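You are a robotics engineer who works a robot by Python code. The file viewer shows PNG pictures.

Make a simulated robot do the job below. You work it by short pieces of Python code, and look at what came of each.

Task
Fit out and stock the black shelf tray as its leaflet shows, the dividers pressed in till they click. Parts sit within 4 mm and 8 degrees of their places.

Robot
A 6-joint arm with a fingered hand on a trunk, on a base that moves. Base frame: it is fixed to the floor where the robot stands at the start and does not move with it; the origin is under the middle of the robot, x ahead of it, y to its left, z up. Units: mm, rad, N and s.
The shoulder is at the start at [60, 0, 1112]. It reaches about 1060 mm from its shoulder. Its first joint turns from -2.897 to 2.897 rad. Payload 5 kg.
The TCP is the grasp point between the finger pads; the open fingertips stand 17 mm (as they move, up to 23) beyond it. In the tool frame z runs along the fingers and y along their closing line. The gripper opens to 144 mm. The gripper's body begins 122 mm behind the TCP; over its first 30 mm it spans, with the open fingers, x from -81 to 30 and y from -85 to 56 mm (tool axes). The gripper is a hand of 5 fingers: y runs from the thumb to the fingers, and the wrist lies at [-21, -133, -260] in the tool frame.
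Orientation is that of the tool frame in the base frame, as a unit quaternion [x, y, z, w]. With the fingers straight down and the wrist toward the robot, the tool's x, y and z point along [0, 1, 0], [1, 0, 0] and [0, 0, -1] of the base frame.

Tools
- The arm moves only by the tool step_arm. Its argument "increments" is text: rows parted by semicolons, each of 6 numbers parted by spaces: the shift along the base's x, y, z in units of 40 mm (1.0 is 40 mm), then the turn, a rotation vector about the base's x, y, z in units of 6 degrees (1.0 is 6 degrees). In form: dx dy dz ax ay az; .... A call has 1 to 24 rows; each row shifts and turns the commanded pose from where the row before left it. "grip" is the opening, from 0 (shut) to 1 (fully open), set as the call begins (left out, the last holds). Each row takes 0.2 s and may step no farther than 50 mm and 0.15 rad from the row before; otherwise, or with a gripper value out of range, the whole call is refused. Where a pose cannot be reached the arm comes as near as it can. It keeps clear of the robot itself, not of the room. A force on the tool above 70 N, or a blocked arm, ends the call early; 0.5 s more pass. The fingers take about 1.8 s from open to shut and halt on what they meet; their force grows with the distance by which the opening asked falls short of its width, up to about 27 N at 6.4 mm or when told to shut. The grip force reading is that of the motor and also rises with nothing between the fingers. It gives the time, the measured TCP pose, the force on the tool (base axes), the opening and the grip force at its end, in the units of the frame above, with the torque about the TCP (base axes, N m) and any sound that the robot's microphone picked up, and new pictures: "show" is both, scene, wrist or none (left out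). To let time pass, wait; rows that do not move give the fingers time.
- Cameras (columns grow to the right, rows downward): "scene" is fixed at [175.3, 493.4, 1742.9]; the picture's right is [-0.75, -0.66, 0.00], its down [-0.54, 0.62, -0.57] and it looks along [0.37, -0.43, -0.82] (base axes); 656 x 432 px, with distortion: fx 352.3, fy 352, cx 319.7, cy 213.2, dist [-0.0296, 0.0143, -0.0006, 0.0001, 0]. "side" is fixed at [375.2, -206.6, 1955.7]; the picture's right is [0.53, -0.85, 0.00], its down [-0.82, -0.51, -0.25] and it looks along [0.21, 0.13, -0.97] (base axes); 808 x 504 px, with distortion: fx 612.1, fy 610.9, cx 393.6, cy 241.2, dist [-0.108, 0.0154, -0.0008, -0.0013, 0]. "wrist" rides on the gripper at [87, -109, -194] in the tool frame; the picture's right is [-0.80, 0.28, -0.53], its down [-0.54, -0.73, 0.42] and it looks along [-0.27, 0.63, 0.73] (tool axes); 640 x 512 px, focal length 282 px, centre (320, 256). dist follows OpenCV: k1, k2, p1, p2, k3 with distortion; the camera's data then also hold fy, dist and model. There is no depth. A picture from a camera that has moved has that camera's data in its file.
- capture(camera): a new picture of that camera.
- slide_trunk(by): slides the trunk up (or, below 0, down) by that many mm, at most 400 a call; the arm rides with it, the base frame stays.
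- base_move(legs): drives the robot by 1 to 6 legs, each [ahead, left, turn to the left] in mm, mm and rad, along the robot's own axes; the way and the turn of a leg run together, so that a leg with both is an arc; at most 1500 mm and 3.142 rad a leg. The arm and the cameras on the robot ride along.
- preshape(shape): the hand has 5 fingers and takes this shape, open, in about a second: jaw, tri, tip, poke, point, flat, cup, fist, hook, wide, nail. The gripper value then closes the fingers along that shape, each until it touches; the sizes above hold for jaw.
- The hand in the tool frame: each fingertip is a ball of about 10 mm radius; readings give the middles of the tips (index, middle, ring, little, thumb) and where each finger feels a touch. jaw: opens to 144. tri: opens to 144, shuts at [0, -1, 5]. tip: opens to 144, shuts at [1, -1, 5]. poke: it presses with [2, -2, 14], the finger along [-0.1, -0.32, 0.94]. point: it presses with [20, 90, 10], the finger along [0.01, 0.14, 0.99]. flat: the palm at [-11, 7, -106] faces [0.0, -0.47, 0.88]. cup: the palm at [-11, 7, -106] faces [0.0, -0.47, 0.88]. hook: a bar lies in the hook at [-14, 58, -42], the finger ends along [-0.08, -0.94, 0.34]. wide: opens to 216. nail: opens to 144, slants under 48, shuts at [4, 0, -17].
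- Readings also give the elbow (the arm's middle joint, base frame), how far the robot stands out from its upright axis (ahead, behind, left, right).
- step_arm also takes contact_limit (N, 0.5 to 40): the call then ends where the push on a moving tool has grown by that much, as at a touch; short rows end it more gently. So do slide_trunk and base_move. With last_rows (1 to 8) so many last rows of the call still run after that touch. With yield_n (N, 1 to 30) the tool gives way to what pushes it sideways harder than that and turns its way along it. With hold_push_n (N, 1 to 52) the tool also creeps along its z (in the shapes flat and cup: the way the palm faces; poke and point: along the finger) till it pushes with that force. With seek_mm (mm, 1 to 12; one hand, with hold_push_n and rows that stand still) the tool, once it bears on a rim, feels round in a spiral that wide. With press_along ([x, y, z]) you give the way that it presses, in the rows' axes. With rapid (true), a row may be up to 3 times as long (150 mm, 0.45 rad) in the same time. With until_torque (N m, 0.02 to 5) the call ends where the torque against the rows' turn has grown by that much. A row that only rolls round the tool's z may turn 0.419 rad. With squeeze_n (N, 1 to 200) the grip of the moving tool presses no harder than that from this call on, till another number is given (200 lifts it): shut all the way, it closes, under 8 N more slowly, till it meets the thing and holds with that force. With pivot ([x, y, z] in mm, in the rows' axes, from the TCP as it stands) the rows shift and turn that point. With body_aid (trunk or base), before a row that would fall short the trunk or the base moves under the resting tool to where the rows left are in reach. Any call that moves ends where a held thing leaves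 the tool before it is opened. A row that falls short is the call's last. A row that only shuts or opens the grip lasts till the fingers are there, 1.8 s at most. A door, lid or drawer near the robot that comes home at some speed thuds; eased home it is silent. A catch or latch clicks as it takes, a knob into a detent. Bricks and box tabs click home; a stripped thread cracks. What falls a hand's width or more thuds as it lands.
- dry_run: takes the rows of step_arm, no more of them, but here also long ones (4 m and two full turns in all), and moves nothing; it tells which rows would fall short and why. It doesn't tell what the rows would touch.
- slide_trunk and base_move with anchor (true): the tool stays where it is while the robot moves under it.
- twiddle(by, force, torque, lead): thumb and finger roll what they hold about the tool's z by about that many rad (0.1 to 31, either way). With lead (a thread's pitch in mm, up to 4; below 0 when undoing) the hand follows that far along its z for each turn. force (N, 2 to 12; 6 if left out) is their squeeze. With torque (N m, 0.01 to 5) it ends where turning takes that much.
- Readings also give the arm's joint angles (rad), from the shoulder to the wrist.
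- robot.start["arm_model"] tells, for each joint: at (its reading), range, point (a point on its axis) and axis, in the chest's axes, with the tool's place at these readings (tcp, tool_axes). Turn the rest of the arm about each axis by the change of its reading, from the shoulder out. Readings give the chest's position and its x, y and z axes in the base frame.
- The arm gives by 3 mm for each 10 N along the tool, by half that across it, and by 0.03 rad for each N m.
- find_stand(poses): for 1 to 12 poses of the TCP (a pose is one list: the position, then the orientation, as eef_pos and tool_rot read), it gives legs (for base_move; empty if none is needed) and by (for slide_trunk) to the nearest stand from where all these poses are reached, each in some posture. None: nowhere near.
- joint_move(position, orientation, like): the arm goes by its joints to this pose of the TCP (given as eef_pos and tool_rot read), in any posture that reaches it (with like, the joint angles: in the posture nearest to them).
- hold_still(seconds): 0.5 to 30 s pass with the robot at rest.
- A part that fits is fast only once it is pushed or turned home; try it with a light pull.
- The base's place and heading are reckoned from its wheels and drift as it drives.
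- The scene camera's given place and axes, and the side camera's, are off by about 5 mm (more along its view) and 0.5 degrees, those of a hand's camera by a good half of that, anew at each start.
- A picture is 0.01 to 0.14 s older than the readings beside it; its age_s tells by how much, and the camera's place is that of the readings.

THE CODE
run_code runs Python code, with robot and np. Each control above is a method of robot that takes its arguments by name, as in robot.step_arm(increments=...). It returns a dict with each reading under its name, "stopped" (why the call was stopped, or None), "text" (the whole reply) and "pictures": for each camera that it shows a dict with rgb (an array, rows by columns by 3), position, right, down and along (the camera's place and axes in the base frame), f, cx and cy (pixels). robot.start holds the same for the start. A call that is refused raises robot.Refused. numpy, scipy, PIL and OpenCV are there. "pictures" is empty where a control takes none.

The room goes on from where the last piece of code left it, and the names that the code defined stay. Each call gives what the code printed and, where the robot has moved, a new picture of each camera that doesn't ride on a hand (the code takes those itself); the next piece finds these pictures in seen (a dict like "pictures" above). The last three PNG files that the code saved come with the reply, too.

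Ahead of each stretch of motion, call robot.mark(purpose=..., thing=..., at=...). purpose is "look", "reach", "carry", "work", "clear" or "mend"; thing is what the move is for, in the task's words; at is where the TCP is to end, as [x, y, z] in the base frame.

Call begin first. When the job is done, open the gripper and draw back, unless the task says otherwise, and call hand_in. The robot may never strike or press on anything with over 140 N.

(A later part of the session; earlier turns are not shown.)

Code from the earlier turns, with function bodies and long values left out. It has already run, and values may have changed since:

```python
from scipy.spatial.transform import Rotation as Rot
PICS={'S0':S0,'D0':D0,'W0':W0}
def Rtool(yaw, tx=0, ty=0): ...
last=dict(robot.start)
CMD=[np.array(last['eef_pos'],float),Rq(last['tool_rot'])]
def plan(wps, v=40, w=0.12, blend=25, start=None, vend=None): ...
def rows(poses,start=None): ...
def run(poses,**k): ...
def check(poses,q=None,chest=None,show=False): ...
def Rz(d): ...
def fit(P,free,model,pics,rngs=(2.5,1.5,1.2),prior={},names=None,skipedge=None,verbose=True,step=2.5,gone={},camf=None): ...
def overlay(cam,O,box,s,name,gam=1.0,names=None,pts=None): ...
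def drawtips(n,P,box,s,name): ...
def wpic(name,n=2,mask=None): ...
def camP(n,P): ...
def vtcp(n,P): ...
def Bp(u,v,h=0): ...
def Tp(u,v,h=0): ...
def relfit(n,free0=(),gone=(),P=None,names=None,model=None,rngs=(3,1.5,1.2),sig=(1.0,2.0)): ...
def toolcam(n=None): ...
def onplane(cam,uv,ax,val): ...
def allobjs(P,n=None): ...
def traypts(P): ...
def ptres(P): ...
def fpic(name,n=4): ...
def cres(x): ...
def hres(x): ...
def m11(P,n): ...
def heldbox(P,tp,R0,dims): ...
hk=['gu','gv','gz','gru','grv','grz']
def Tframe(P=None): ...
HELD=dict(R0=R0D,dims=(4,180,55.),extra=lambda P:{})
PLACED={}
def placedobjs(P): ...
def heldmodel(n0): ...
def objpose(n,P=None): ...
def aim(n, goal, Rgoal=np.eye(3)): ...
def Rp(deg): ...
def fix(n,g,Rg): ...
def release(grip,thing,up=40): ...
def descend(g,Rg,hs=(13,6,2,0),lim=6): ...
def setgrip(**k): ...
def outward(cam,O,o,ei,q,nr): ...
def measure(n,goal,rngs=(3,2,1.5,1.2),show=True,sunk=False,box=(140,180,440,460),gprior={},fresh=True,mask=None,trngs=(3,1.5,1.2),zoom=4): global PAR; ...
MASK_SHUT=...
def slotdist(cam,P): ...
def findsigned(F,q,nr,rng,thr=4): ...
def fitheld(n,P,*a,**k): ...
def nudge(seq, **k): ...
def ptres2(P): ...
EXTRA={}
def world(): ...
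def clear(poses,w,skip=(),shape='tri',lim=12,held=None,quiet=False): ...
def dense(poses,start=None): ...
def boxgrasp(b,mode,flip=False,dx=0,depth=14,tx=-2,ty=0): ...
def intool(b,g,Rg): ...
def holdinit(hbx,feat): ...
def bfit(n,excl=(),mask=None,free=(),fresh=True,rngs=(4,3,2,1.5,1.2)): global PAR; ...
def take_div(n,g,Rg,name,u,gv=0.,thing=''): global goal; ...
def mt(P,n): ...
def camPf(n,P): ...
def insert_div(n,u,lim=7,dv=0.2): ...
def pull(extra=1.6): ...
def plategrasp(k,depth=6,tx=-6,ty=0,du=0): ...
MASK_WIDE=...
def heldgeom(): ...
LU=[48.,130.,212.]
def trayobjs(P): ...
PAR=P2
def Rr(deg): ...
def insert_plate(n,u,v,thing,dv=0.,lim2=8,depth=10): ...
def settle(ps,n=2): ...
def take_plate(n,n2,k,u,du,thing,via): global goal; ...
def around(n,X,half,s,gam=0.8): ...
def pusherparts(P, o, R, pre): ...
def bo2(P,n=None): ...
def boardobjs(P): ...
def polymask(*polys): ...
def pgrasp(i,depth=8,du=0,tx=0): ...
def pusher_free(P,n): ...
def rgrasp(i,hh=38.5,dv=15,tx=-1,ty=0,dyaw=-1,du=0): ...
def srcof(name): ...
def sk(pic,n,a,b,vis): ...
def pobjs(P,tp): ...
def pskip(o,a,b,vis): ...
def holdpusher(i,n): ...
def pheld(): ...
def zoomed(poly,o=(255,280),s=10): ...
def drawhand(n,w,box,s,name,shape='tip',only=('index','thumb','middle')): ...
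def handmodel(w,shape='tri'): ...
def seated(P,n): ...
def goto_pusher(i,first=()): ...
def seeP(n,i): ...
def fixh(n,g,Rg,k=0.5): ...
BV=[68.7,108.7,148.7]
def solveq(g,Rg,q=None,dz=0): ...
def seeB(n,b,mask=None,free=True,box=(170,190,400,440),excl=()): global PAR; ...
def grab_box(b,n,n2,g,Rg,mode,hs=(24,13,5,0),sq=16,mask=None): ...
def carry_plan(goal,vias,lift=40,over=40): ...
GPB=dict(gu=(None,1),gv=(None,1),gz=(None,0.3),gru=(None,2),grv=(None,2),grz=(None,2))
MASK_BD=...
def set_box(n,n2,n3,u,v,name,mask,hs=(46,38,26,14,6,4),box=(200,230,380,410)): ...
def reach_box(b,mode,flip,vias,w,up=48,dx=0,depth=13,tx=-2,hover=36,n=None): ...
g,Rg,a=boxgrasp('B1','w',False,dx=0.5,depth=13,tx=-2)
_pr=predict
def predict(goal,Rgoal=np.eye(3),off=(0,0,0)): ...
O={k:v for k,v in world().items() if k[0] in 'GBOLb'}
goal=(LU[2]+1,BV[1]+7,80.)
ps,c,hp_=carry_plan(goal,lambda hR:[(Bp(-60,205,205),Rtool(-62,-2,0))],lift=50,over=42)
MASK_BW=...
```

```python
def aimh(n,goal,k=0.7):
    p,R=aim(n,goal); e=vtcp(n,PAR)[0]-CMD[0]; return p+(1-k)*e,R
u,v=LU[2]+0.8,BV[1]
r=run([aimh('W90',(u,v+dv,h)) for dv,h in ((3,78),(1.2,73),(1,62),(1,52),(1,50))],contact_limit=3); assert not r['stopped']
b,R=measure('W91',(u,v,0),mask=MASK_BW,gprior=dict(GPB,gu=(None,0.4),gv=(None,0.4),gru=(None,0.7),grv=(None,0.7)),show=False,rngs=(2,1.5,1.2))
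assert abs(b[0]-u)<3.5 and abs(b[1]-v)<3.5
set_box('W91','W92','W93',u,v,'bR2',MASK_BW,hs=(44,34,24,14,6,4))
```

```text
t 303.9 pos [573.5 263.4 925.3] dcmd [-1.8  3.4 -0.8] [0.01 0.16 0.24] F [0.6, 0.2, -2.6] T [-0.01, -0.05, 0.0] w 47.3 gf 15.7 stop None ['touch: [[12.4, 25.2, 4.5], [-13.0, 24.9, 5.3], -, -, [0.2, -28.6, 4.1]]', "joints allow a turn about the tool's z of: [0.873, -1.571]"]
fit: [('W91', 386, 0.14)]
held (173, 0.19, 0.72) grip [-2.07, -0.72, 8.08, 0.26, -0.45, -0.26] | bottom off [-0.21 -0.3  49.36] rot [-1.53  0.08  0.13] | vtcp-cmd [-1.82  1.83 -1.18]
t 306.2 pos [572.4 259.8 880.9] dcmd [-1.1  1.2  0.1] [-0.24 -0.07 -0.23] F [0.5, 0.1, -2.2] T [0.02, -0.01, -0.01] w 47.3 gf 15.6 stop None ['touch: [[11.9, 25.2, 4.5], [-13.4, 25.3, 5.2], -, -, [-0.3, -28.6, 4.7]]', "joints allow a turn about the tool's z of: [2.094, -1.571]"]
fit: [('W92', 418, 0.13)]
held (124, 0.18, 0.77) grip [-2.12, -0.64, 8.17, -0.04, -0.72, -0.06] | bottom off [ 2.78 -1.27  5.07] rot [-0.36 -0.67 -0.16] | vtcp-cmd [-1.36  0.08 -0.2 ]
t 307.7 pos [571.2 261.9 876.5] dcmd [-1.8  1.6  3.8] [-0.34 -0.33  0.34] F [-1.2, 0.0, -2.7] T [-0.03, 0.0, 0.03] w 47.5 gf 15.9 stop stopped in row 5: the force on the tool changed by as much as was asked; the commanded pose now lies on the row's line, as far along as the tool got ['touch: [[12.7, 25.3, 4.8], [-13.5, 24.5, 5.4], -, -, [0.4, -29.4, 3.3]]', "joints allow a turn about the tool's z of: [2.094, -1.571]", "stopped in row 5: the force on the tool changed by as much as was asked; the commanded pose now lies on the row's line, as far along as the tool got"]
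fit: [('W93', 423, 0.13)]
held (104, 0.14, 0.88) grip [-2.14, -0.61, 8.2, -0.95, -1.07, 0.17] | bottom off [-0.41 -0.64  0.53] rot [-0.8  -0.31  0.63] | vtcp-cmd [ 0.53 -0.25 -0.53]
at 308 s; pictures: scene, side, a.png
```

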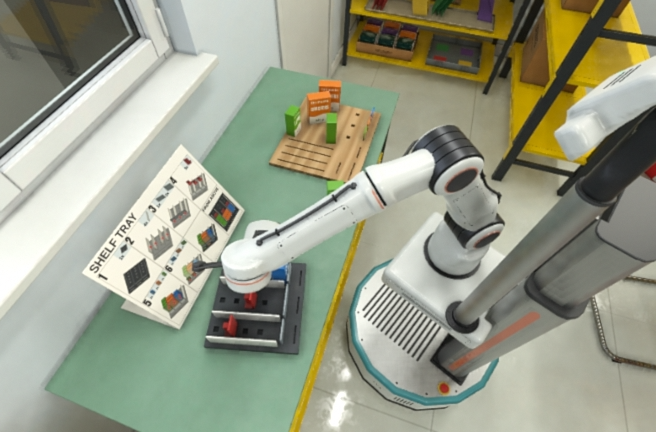

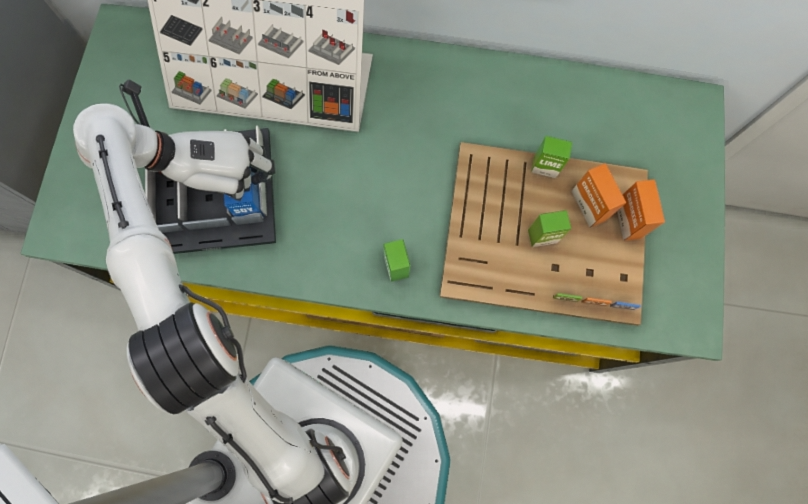

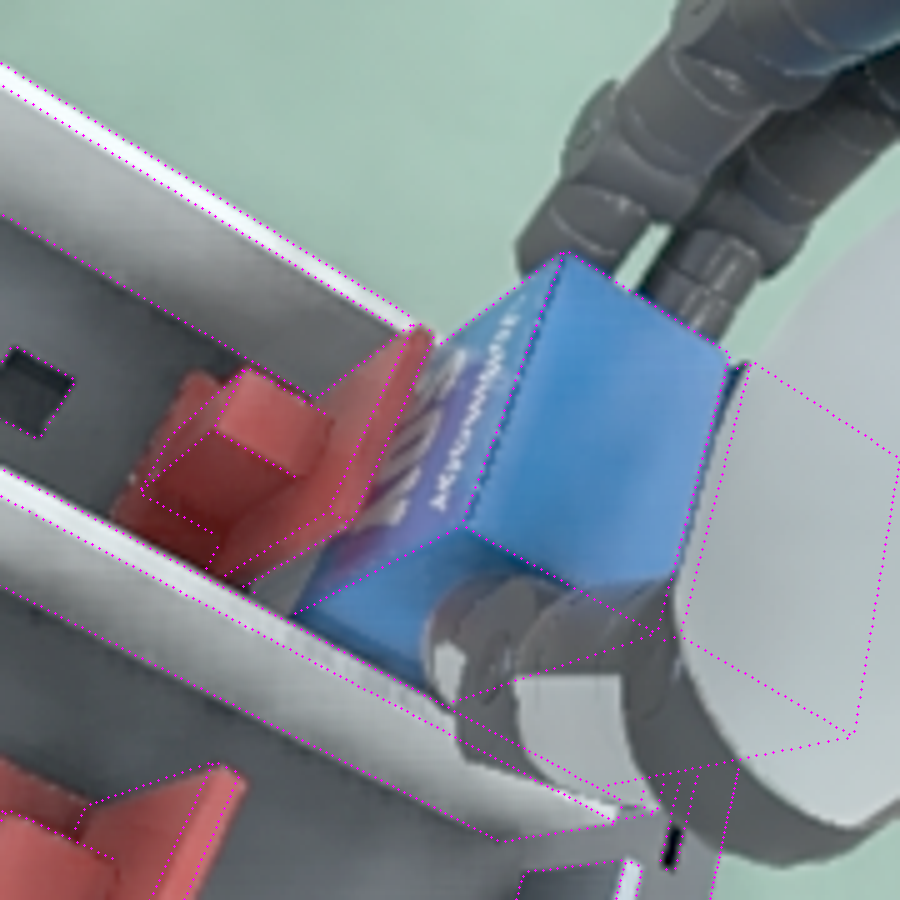

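```python
release(0.46,'blue box',up=45)
g,Rg,a=boxgrasp('G2','d',True,depth=13,tx=-2); p0=CMD[0].copy()
ps=plan([(p0+[0,0,50],None),(g+[0,0,66],Rg),(g+[0,0,36],Rg)],v=47,w=0.13,blend=16)
check(ps); D=dense(ps); clear(D,66,lim=15)
robot.mark(purpose='reach',thing='lime box',at=list(g))
run(settle(ps,2))
wpic('W94',3,MASK_WIDE)
c,Rb,h=EXTRA['G2']; PAR.update(qx=c[0],qy=c[1],qz=c[2],qa=45.)
def g2model(P,n): return {'G2':(np.array([P['qx'],P['qy'],P['qz']]),Rz(P['qa']),h)}
Q=fit(PAR,['qx','qy','qz','qa'],g2model,['W94'],rngs=(5,4,3,2,1.2),step=2,prior=dict(qz=(None,0.7)))
print([round(float(Q[k]-PAR[k]),2) for k in ['qx','qy','qz','qa']])
overlay(camP('W94',Q),g2model(Q,0),(170,220,400,440),4,'a.png',0.8)
```

```text
t 309.4 pos [570.9 262.2 876.7] dcmd [-0.3  0.3  0.2] [0. 0. 0.] F [-0.6, -0.1, -0.3] T [-0.03, -0.03, -0.02] w 65.0 gf 0.0 stop None ['mean force: [0.11, 0.25, -0.13]', "joints allow a turn about the tool's z of: [2.094, -1.571]"]
11 rows; max err 0.0 max dq [0.11 0.1  0.14 0.03 0.09 0.06] min|q5| 1.18 end [-0.52 -0.24  2.35 -1.13  1.18  1.42]
clearance {'bR1': (9.7, 'middle0', 1), 'bR2': (4.7, 'thumb0', 1)}
t 312.2 pos [599.8 -76.7 894.7] dcmd [ 2.  -1.4  1.2] [ 0.26  0.31 -0.44] F [0.4, 0.0, -0.2] T [-0.02, 0.01, -0.02] w 65.1 gf 0.0 stop None ['mean force: [0.21, 0.16, -0.36]', "joints allow a turn about the tool's z of: [2.793, -0.698]"]
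fit: [('W94', 130, 0.24)]
[4.04, -0.59, 0.4, 0.46]
at 312 s; pictures: scene, side, a.png
```

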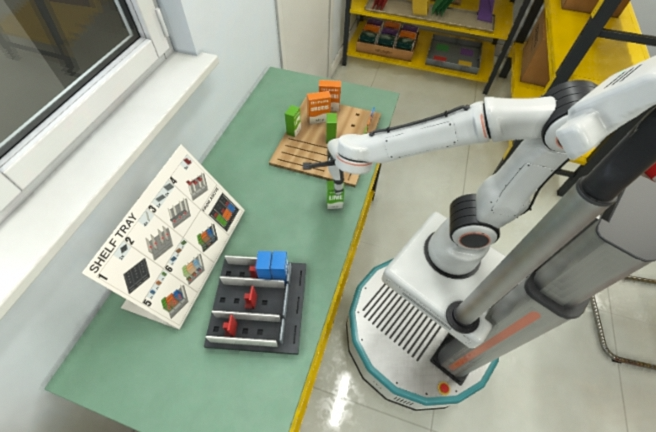

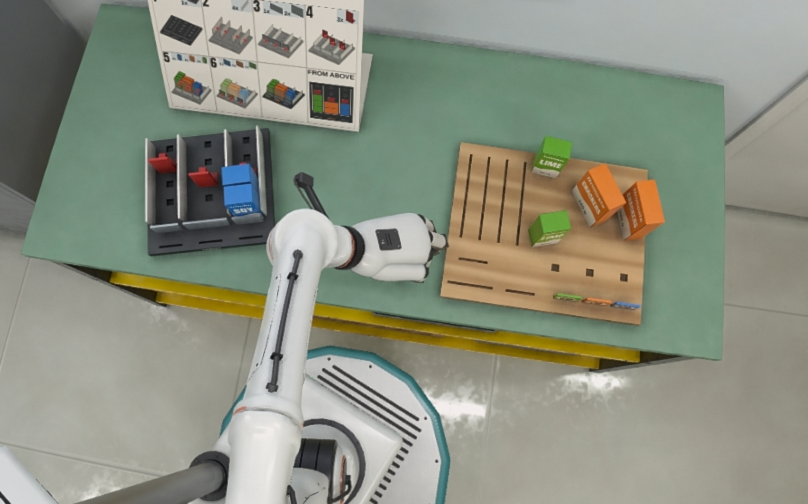

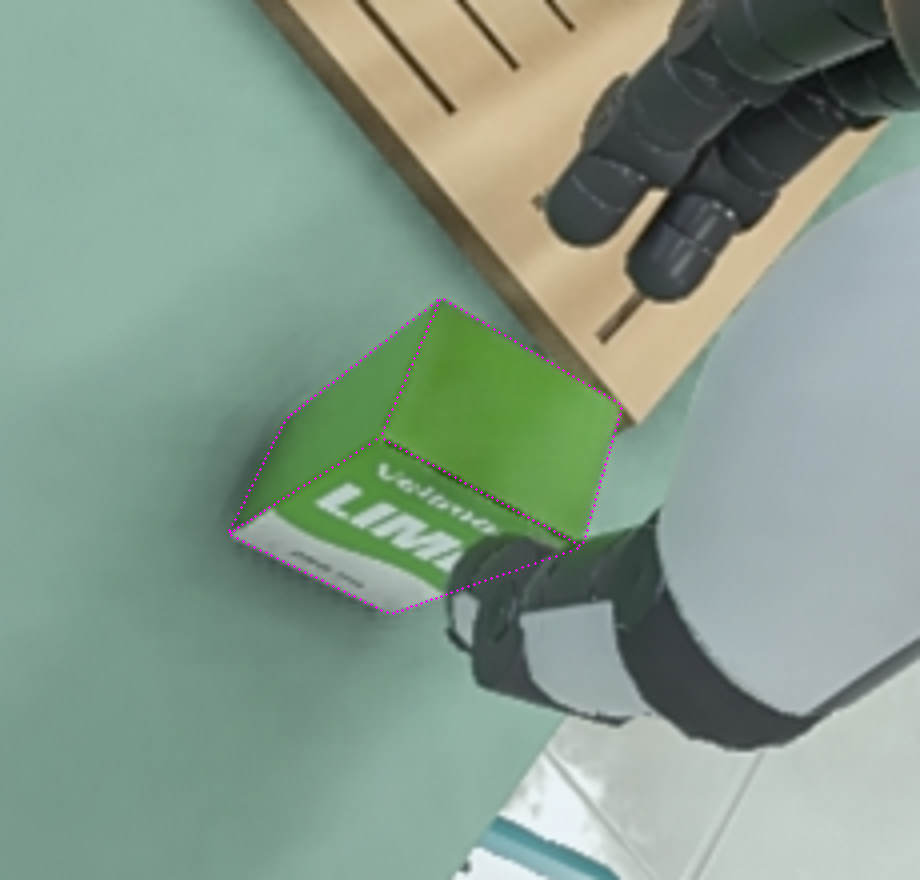

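```python
EXTRA['G2']=g2model(Q,0)['G2']
g,Rg,a=boxgrasp('G2','d',True,depth=13,tx=-2)
grab_box('G2','W94','W95',g,Rg,'d')
goal=(LU[0]-0.8,BV[0],54.)
ps,c,hp_=carry_plan(goal,lambda hR:[(Tp(340,20,215),Rtool(-5,-2,0)),(Tp(190,60,225),Rtool(25,-2,0)),(Tp(75,66,205),hR)],lift=50,over=35)
assert c>6
robot.mark(purpose='carry',thing='lime box',at=list(hp_-[0,0,54]))
r=run(settle(ps,2))
measure('W96',goal,mask=MASK_BD,gprior=dict(GPB,gu=(None,2),gv=(None,2),gz=(None,0.6)),box=(140,200,400,440),zoom=4,rngs=(3,2,1.5,1.2))
```

```text
t 314.1 pos [601.4 -74.5 858.2] dcmd [ 0.9 -0.2  0.5] [ 0.4   0.51 -0.26] F [-1.0, -0.5, 0.4] T [-0.01, 0.02, -0.02] w 65.1 gf 0.0 stop None ["joints allow a turn about the tool's z of: [2.793, -0.698]"]
t 315.8 pos [601.3 -74.6 858.1] dcmd [ 0.8 -0.3  0.4] [ 0.44  0.4  -0.15] F [0.1, 0.2, 0.0] T [0.02, -0.01, -0.01] w 33.3 gf 15.9 stop None ['mean force: [-0.01, 0.01, 0.03]', 'touch: [[12.3, 18.9, 4.9], [-12.1, 19.0, 4.7], -, -, [0.5, -19.1, 4.2]]', "joints allow a turn about the tool's z of: [2.793, -0.698]"]
[[12.5, 26.2, 6.9], [-12.1, 25.8, 5.1], [-36.7, -10.5, -82.0], [-51.7, -11.3, -91.5], [-0.7, -27.4, 4.4]]
fit: [('W95', 401, 0.23)]
vtcp-cmd [ 2.11 -0.63  0.77] [ 0.37  0.52 -0.24] reading-cmd [ 0.83 -0.29  0.35]
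grip [1.2, -0.0, 7.7, 0.0, 0.0, 0.0]
17 rows; max err 0.0 max dq [0.07 0.07 0.05 0.06 0.06 0.11] min|q5| 0.75 end [-1.26  0.04  1.97 -0.82  0.75  0.81]
clearance {'pd0': (9.8, 'held', 64), 'pd1': (10.8, 'held', 64), 'pf0': (15.7, 'held', 64), 'bR1': (17.2, 'held', 47)}
t 319.7 pos [438.2 366.2 931.8] dcmd [ 1.7 -3.5  1.3] [-0.15  0.14 -0.5 ] F [0.2, 0.0, -2.9] T [0.01, 0.01, 0.03] w 32.7 gf 15.9 stop None ['mean force: [-0.09, -0.59, -2.71]', 'touch: [[12.0, 18.4, 5.4], [-11.9, 18.9, 5.3], -, -, [-0.5, -19.3, 3.4]]', "joints allow a turn about the tool's z of: [2.269, -0.349]"]
fit: [('W96', 515, 0.21)]
held (211, 0.22, 0.68) grip [0.4, -0.23, 7.93, -0.77, 0.9, 0.7] | bottom off [ 3.58 -1.75 57.29] rot [-1.15  1.44  0.37] | vtcp-cmd [ 4.62 -5.63  2.52]
at 320 s; pictures: scene, side, a.png
```

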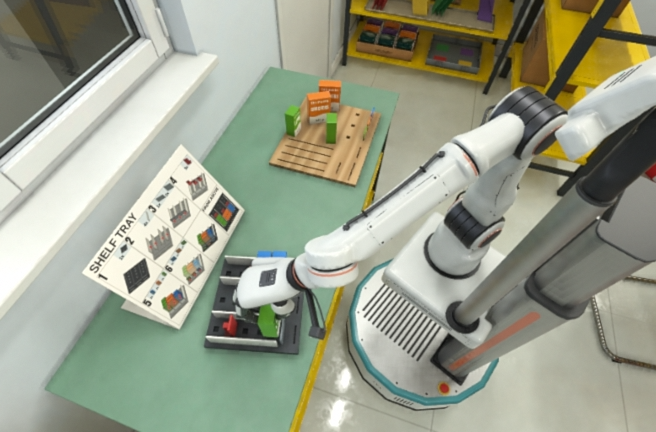

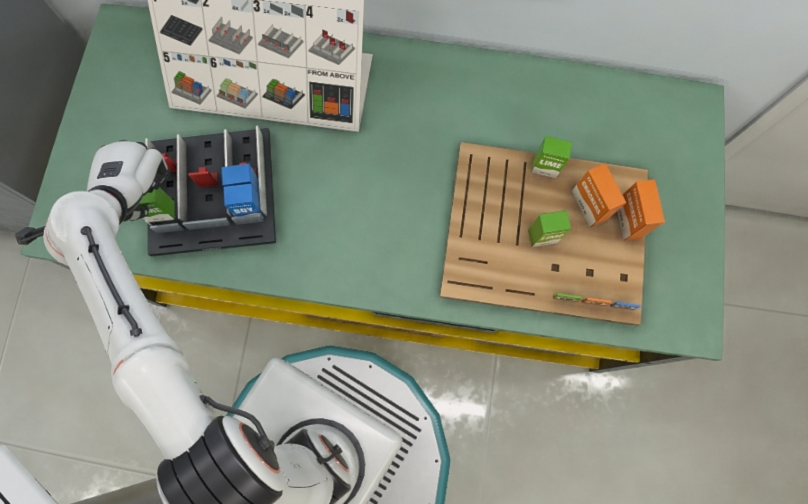

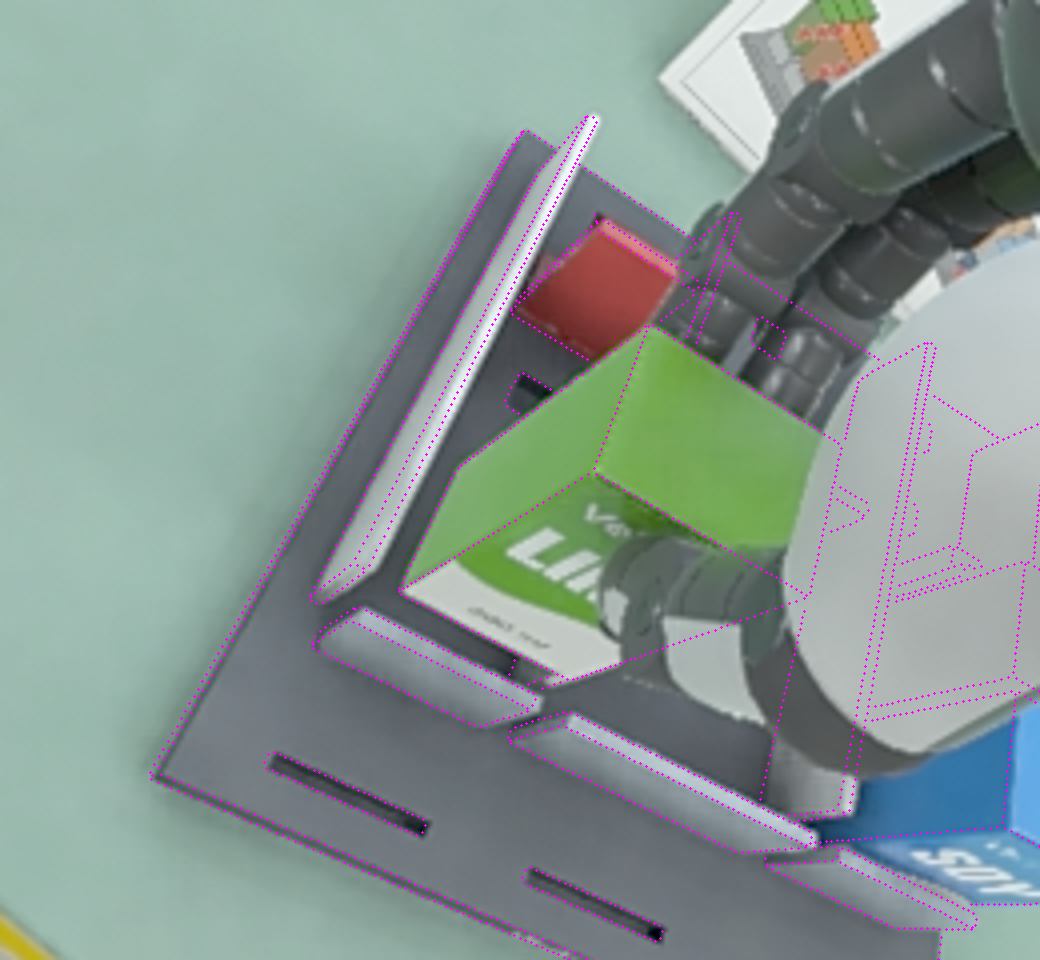

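```python
measure('W96',goal,fresh=False,gprior=dict(GPB,gu=(None,2),gv=(None,2),gz=(None,0.6)),box=(140,200,400,440),zoom=4,rngs=(2,1.5,1.2),trngs=(3,3,2,1.5,1.2,1.2))
print([round(PAR[f'eW96_{i}'],2) for i in range(6)],PICS['W96'].get('age_s'))
fpic('D96')
def trayfit(n,P):
    m=lambda P,n:{**trayobjs(P),**placedobjs(P)}
    return fit(P,['tx','ty','tyaw'],m,[n],rngs=(1.5,1.2,1),names=['tray']+[k for k in trayobjs(P) if k.startswith('sh')],step=1.5)
PICS['D96']['mask']=np.zeros(PICS['D96']['rgb'].shape[:2],bool); PICS['D96']['mask'][:225,:178]=True
Q=trayfit('D96',PAR); print([round(float(Q[k]-PAR[k]),2) for k in ['tx','ty','tyaw']])
overlay(camP('D96',PAR),{**trayobjs(PAR),**placedobjs(PAR)},(135,115,290,265),7,'b.png',0.6)
```

```text
fit: [('W96', 514, 0.21)]
held (211, 0.22, 0.68) grip [0.38, -0.28, 8.01, -0.77, 0.9, 0.69] | bottom off [ 3.62 -1.79 57.46] rot [-1.17  1.48  0.37] | vtcp-cmd [ 4.73 -5.7   2.62]
[np.float64(6.93), np.float64(0.07), np.float64(1.64), np.float64(-1.15), np.float64(12.91), np.float64(-5.48)] 0.032
fit: [('D96', 385, 0.21)]
[-0.33, -1.48, 0.25]
at 320 s; pictures: a.png, b.png
```

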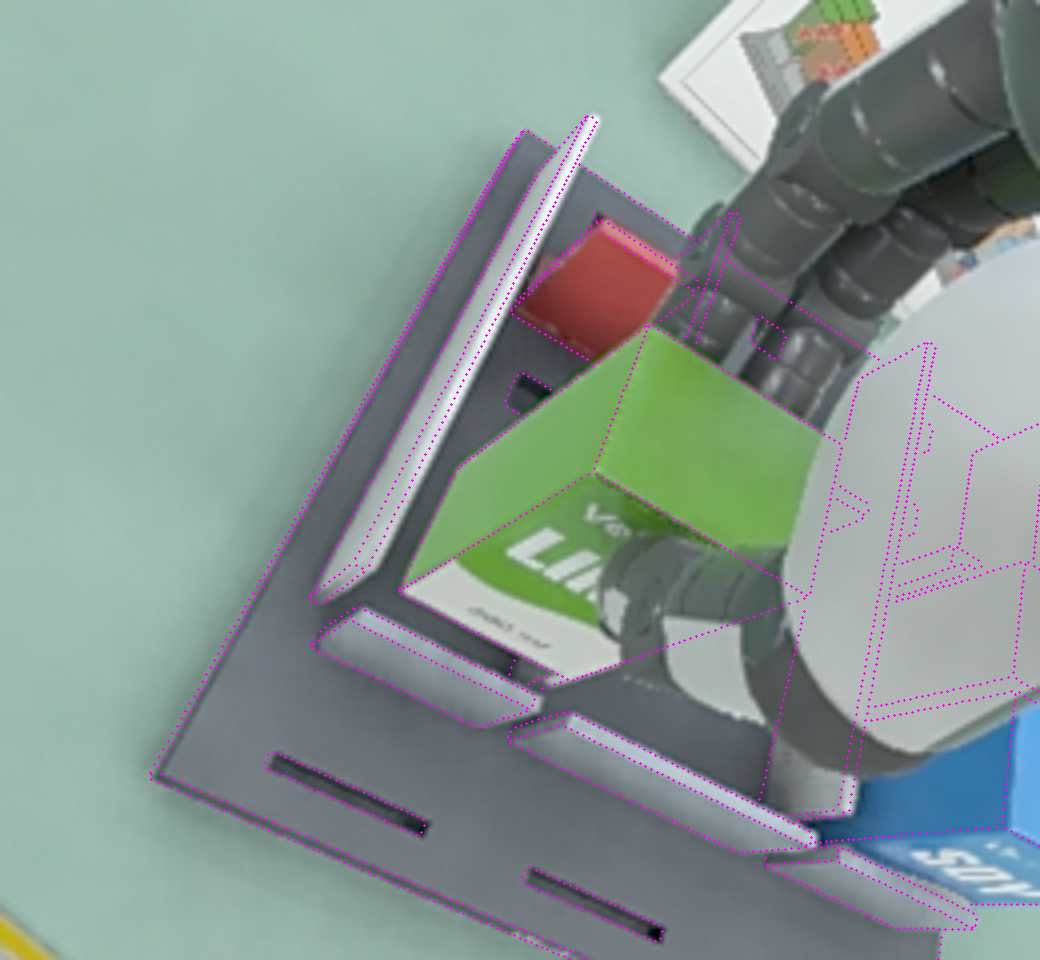

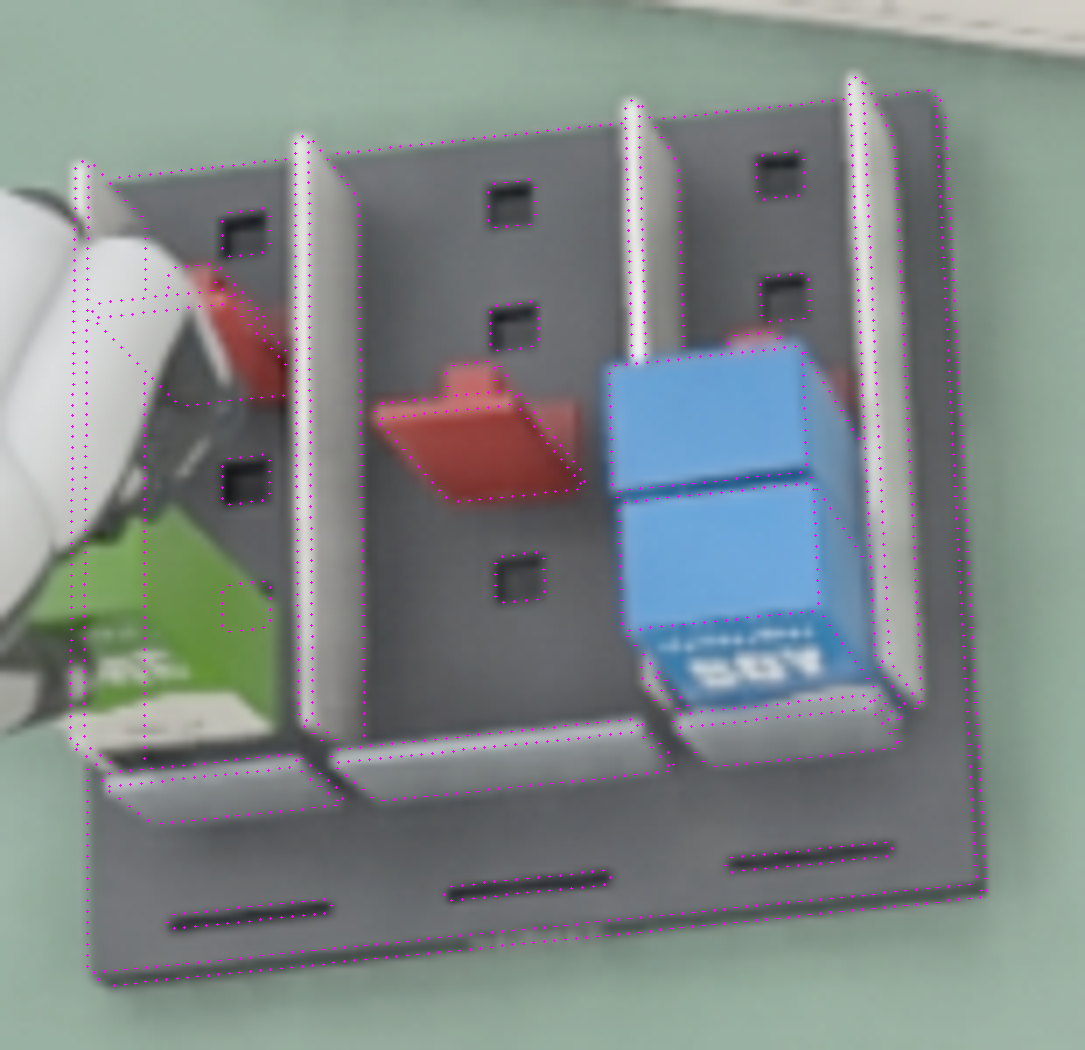

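```python
def measure(n,goal,rngs=(3,2,1.5,1.2),show=True,sunk=False,box=(140,180,440,460),gprior={},fresh=True,mask=None,trngs=(3,2,1.5,1.2),zoom=4):
    global PAR
    if fresh: wpic(n,4,MASK_SHUT if mask is None else mask)
    ek=[f'e{n}_{i}' for i in range(6)]; P=dict(PAR)
    for k in ek: P[k]=0.
    pr={k:(0,0.5 if i<3 else 1.0) for i,k in enumerate(ek)}
    big=[k for k in trayobjs(P) if k!='tray']+[k for k in PLACED if k[:2] in('pd','pf')]
    P=fit(P,ek,heldmodel(n),[n],rngs=trngs[:2],step=2,prior={k:(0,s*0.4) for k,(m,s) in pr.items()},names=big,verbose=False)
    P=fit(P,ek,heldmodel(n),[n],rngs=trngs[2:],step=2,prior=pr,names=big+['tray'],verbose=True,skipedge=lambda pic,o,a,b,vis:o=='tray' and a[2]==-1 and b[2]==-1)
    pr=dict(gu=(None,0.5),gv=(None,2),gz=(None,1),gru=(None,2),grv=(None,2),grz=(None,2)); pr.update(gprior)
    P,qual=fitheld(n,P,rngs,pr,sunk)
    PAR=P; b,R=objpose(n)
    print('held',qual,'grip',[round(float(P[k]),2) for k in hk],'| bottom off',b-np.r_[goal[:2],0],'rot',np.degrees(Rot.from_matrix(R).as_rotvec()),'| vtcp-cmd',vtcp(n,P)[0]-CMD[0])
    if show:
        O=heldmodel(n)(P,n)
        if HELD.get('objs'): O.pop('held'); O.update(HELD['objs'](P,vtcp(n,P)))
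        overlay(camP(n,P),O,box,zoom,'a.png',0.6)
    return b,R
measure('W96',goal,fresh=False,gprior=dict(GPB,gu=(None,2),gv=(None,2),gz=(None,0.6)),box=(140,200,400,440),zoom=4,rngs=(2,1.5,1.2))
print([round(float(PAR[f'eW96_{i}']),2) for i in range(6)])
```

```text
fit: [('W96', 791, 0.18)]
held (211, 0.22, 0.68) grip [0.45, -0.27, 8.07, -0.77, 0.89, 0.69] | bottom off [ 2.03 -1.62 55.21] rot [-0.8   0.31  0.14] | vtcp-cmd [ 2.15 -3.12  0.33]
[-2.37, -1.11, 2.01, 1.17, -6.85, 3.15]
at 320 s; pictures: a.png
```

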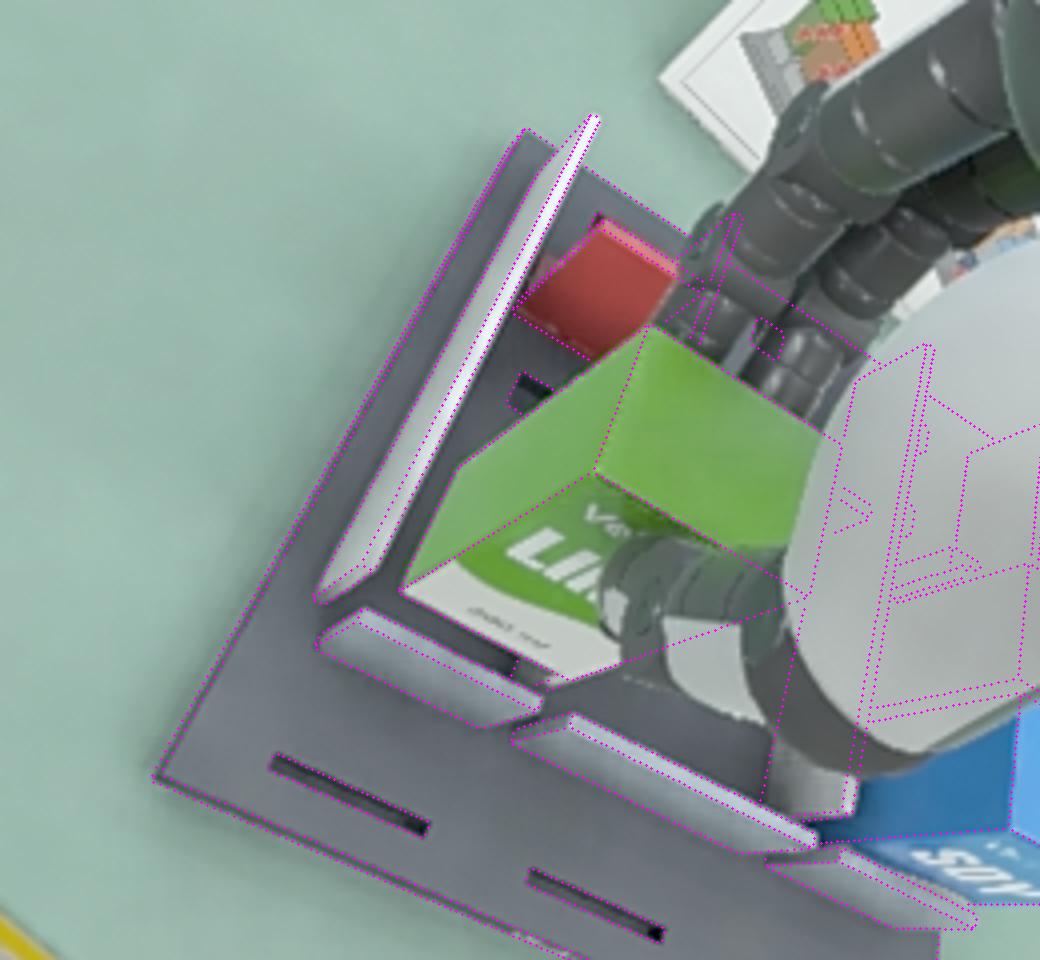

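```python
def set_box(n,n2,n3,u,v,name,mask,hs=(46,38,26,14,6,4),box=(200,230,380,410),dv0=0.8):
    r=run([aimh(n,(u,v+(dv0 if h>30 else 0),h),0.7) for h in hs],contact_limit=3)
    assert not r['stopped']
    GB=dict(GPB,gu=(None,0.4),gv=(None,0.4),gru=(None,1),grv=(None,1))
    b,R=measure(n2,(u,v,0),mask=mask,gprior=GB,show=False,rngs=(2,1.5,1.2))
    r=run([aim(n2,(u,v,h)) for h in (2.2,0.7,-0.5,-1.8,-3)],contact_limit=3)
    b,R=measure(n3,(u,v,0),mask=mask,gprior=GB,box=box,zoom=5,rngs=(2,1.5,1.2),sunk=True)
    PLACED[name]=(b[0],b[1],*HELD['dims'])
    return b
set_box('W96','W97','W98',LU[0]-0.5,BV[0],'bL1',MASK_BD,hs=(52,46,38,26,14,6,4))
```

```text
t 322.3 pos [436.9 370.1 879.1] dcmd [ 1.  -0.6 -0.3] [-0.14  0.72 -0.47] F [0.9, -0.8, -1.9] T [0.06, 0.0, 0.01] w 32.7 gf 15.4 stop None ['touch: [[11.4, 18.5, 5.3], [-11.4, 18.2, 5.5], -, -, [-0.2, -18.6, 4.1]]', "joints allow a turn about the tool's z of: [3.316, -0.175]"]
fit: [('W97', 769, 0.16)]
held (171, 0.15, 0.7) grip [0.37, -0.42, 8.22, -1.11, 0.99, 0.5] | bottom off [-1.96 -1.68  4.05] rot [-0.77  0.75 -0.04] | vtcp-cmd [ 1.   -1.83  0.12]
t 323.8 pos [436.6 369.7 875.3] dcmd [-0.  -0.7  3. ] [-0.21  0.35 -0.42] F [0.1, -0.1, 0.9] T [-0.02, 0.02, 0.01] w 32.7 gf 15.9 stop stopped in row 5: the force on the tool changed by as much as was asked; the commanded pose now lies on the row's line, as far along as the tool got ['touch: [[12.4, 18.9, 5.3], [-11.5, 19.3, 4.7], -, -, [-0.6, -19.4, 3.6]]', "joints allow a turn about the tool's z of: [3.316, -0.175]", "stopped in row 5: the force on the tool changed by as much as was asked; the commanded pose now lies on the row's line, as far along as the tool got"]
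fit: [('W98', 784, 0.19)]
held (168, 0.17, 0.69) grip [0.4, -0.4, 8.47, -1.41, 1.26, 0.5] | bottom off [-0.39  0.8   0.66] rot [-0.03 -0.03  0.  ] | vtcp-cmd [ 1.49 -0.22  0.56]
at 324 s; pictures: scene, side, a.png
```

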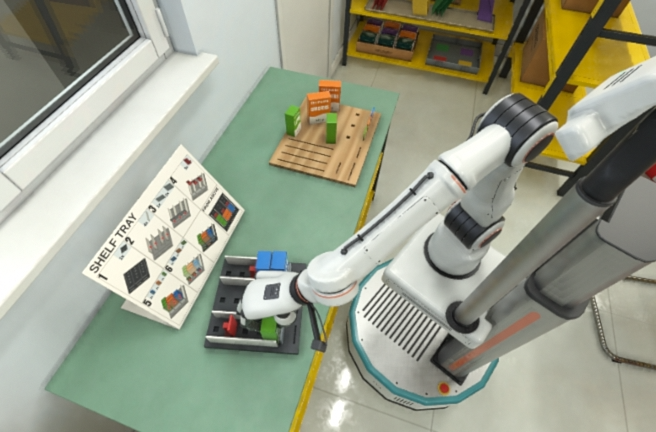

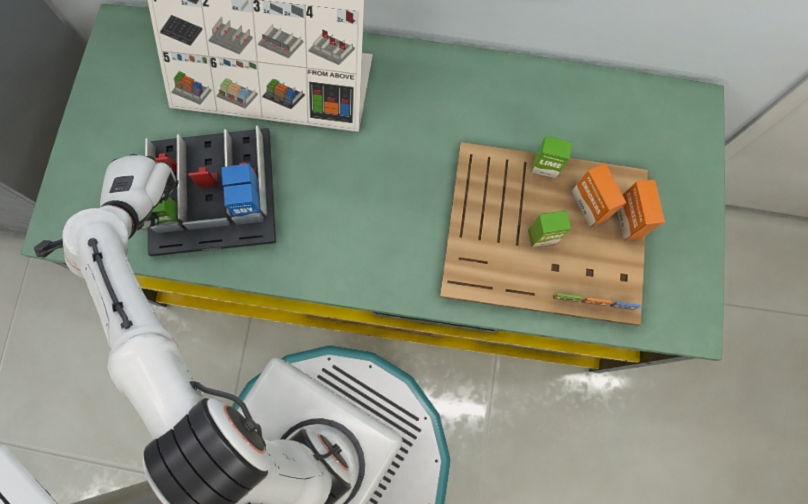

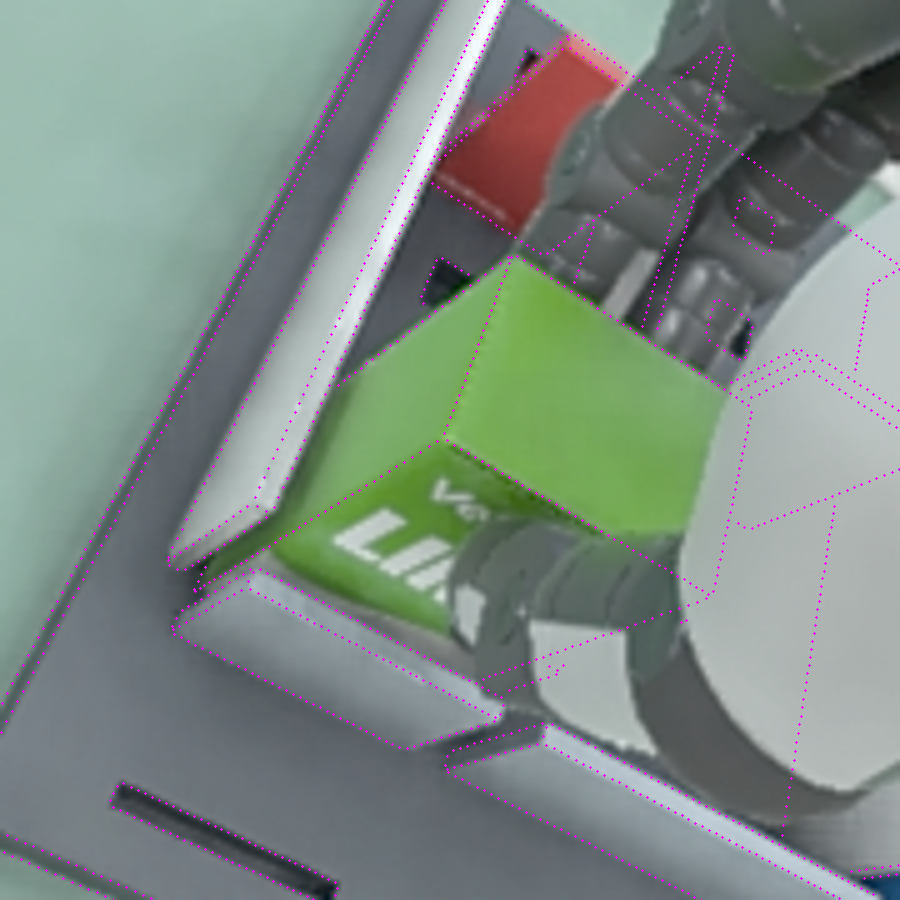

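```python
release(0.47,'lime box',up=45)
ps,g,Rg,c=reach_box('G3','w',False,[(Tp(200,100,160),Rtool(20,-2,0)),(Bp(-110,150,165),Rtool(-15,-2,0))],67,up=50)
assert c>6
robot.mark(purpose='reach',thing='lime box',at=list(g))
run(settle(ps,2))
seeB('W99','G3',mask=MASK_WIDE)
```

```text
t 325.7 pos [438.1 368.6 876. ] dcmd [ 1.5 -1.1  0.7] [0. 0. 0.] F [0.4, -0.3, -0.4] T [0.0, -0.01, 0.01] w 67.7 gf 0.0 stop None ['mean force: [-0.02, -0.06, -0.21]', "joints allow a turn about the tool's z of: [3.316, -0.175]"]
20 rows; max err 0.0 max dq [0.09 0.07 0.08 0.05 0.06 0.09] min|q5| 0.64 end [ 0.09  0.22  1.81 -0.95  0.85  1.01]
clearance {}
clearance {'G3': (16.9, 'thumb0', 65)}
t 330.6 pos [ 804.9 -295.2  909.3] dcmd [-0.6 -0.8  0.1] [ 0.12 -0.2   0.23] F [0.0, -0.8, 0.2] T [0.01, -0.01, -0.03] w 67.7 gf 0.0 stop None ['mean force: [0.19, -0.42, -0.26]', "joints allow a turn about the tool's z of: [1.92, -0.524]"]
fit: [('W99', 426, 0.15)]
vtcp-cmd [-0.07 -1.1   0.26] [-0.08 -0.18  0.16] reading-cmd [-0.56 -0.76  0.06]
fit: [('W99', 139, 0.22)]
G3 moved [-0.22 -0.23 -0.37]
tips in box frame (w,d,z from top) [[ 44.22  13.36  25.14]
 [ 45.42 -12.02  23.44]
 [-44.1    0.06  21.96]]
at 331 s; pictures: scene, side, a.png
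```

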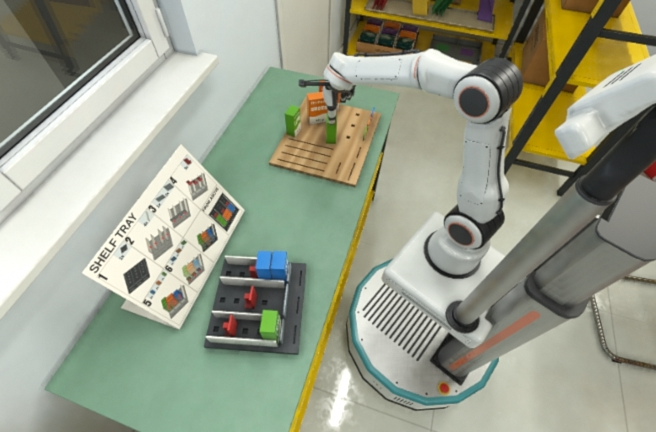

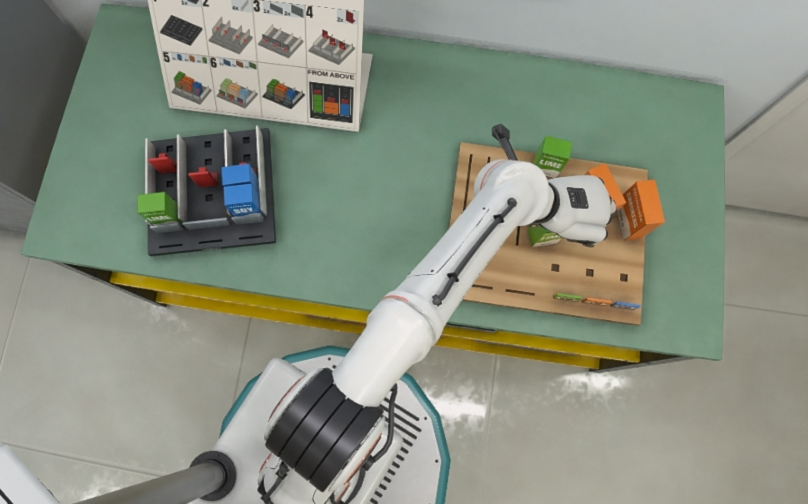

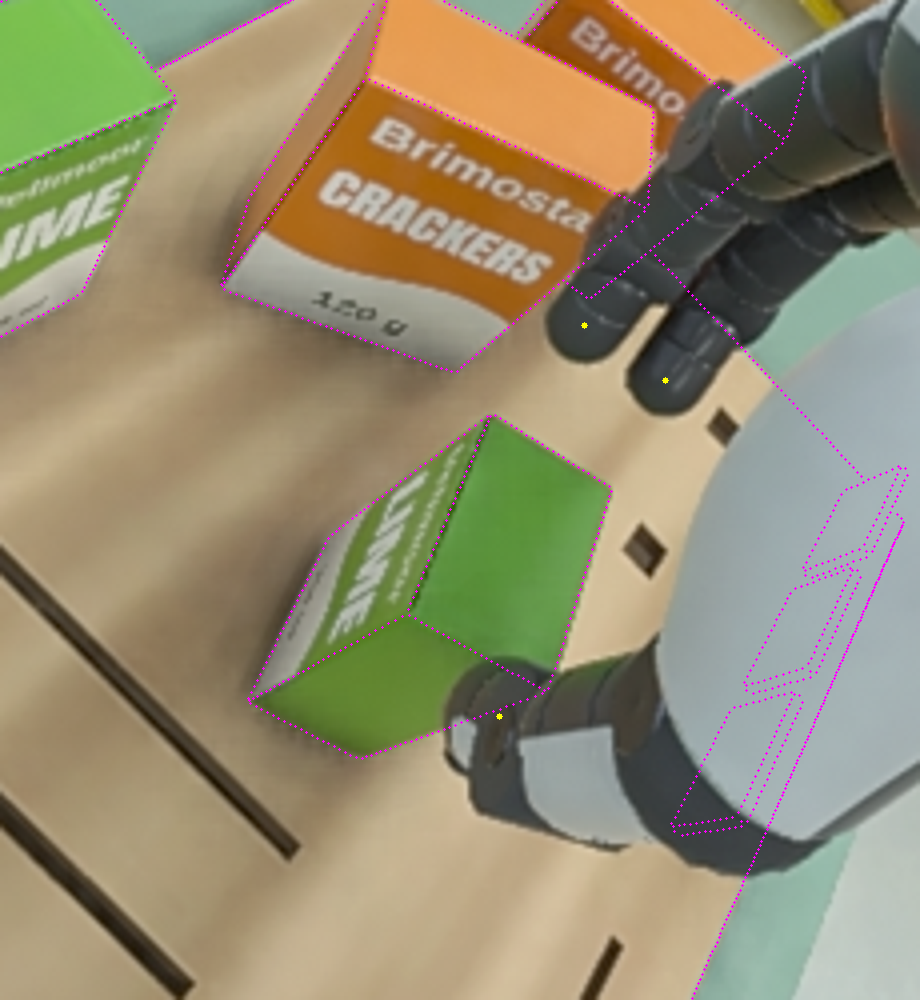

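```python
g,Rg,a=boxgrasp('G3','w',False,dx=0.,depth=13,tx=-2)
grab_box('G3','W99','W100',g,Rg,'w',mask=MASK_WIDE)
goal=(LU[0]-0.5,BV[1]+9,55.)
ps,c,hp_=carry_plan(goal,lambda hR:[(Bp(-60,140,205),Rtool(-48,-2,0)),(Tp(260,112,222),Rtool(-46,-2,0)),(Tp(140,118,220),Rtool(-48,-2,0))],lift=45,over=55)
print(robot.dry_run(increments=rows(ps[:24]))['text'][:300])
for v_,h in ((BV[2],80),(BV[2],120),(BV[2],0)): print(solveq(*predict((LU[0],v_,h))))
```

```text
t 332.4 pos [ 806.6 -293.4  874.1] dcmd [1.3 0.7 1. ] [ 0.   -0.28  0.25] F [0.7, -0.1, 0.1] T [0.02, 0.01, -0.04] w 67.7 gf 0.1 stop None ["joints allow a turn about the tool's z of: [1.92, -0.349]"]
t 334.1 pos [ 806.2 -293.5  874.2] dcmd [0.9 0.6 1.1] [ 0.   -0.28  0.25] F [0.0, 0.0, 0.6] T [0.0, 0.01, -0.02] w 48.3 gf 16.0 stop None ['mean force: [0.36, -0.09, 0.45]', 'touch: [[12.1, 25.9, 4.8], [-11.6, 25.7, 5.1], -, -, [-0.6, -28.1, 4.5]]', "joints allow a turn about the tool's z of: [1.92, -0.349]"]
[[12.5, 32.8, 5.2], [-11.9, 33.1, 4.8], [-34.6, -9.2, -86.6], [-50.9, -9.9, -95.3], [-0.4, -36.8, 4.0]]
fit: [('W100', 454, 0.18)]
vtcp-cmd [ 0.11 -0.49 -0.43] [-0.13 -0.3   0.21] reading-cmd [0.93 0.62 1.09]
grip [-0.2, -0.1, 8.9, 0.0, 0.0, 0.0]
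22 rows; max err 0.0 max dq [0.1  0.11 0.15 0.1  0.14 0.13] min|q5| 0.79 end [-1.31  0.72  1.02 -1.39  2.31  1.36]
clearance {'board': (6.3, 'held', 0), 'pd0': (10.8, 'held', 84), 'pd1': (11.5, 'held', 84), 'bR2': (19.0, 'held', 66), 'bL1': (12.0, 'held', 77)}
every row is in reach
fingertips at the last pose, as now bent (base frame): [[507.0, 380.0, 927.0], [488.0, 366.0, 927.0], [442.0, 387.0, 1017.0], [429.0, 378.0, 1026.0], [454.0, 428.0, 925.0]]
(array([-1.29,  0.82,  0.78, -1.55,  2.48,  1.13]), np.float64(0.0))
(array([-1.29,  0.85,  0.64, -1.77,  2.72,  0.87]), np.float64(0.0))
(array([-1.29,  0.83,  0.96, -1.32,  2.2 ,  1.43]), np.float64(0.0))
at 334 s; pictures: scene, side
```

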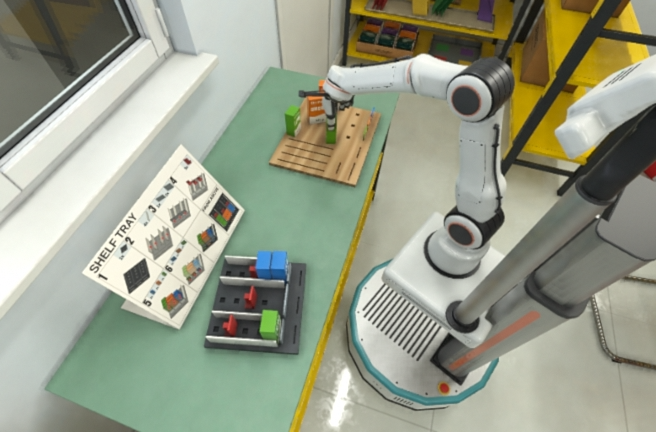

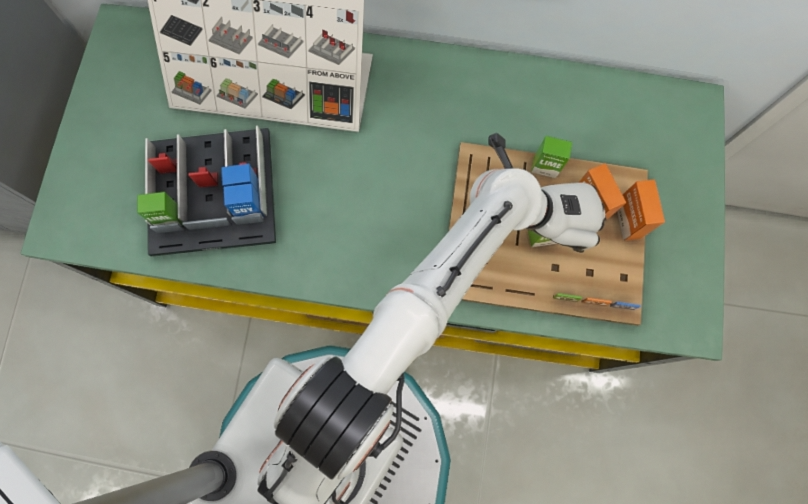

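```python
robot.mark(purpose='carry',thing='lime box',at=list(predict((LU[0],BV[1],0))[0]))
r=run(settle(ps,2))
measure('W101',(LU[0]-0.5,BV[1],0),mask=MASK_BW,gprior=dict(GPB,gu=(None,1.5),gz=(None,0.6)),box=(140,200,400,460),zoom=4,rngs=(3,2,1.5,1.2))
```

```text
t 339.7 pos [476.2 398.5 929.8] dcmd [-0.2  0.1 -0.5] [-0.18 -0.11  0.27] F [-0.1, -0.8, -2.1] T [0.01, -0.01, -0.03] w 48.1 gf 16.3 stop None ['mean force: [0.18, 0.01, -2.7]', 'touch: [[12.5, 26.0, 5.1], [-11.6, 26.1, 5.5], -, -, [-0.3, -28.3, 4.3]]', "joints allow a turn about the tool's z of: [0.349, -4.014]"]
fit: [('W101', 885, 0.16)]
held (167, 0.16, 0.77) grip [-2.96, 0.21, 13.06, 0.92, -0.09, 0.43] | bottom off [-2.63 10.49 59.16] rot [ 0.66 -0.54  0.73] | vtcp-cmd [-0.55 -0.   -0.53]
at 340 s; pictures: scene, side, a.png
```

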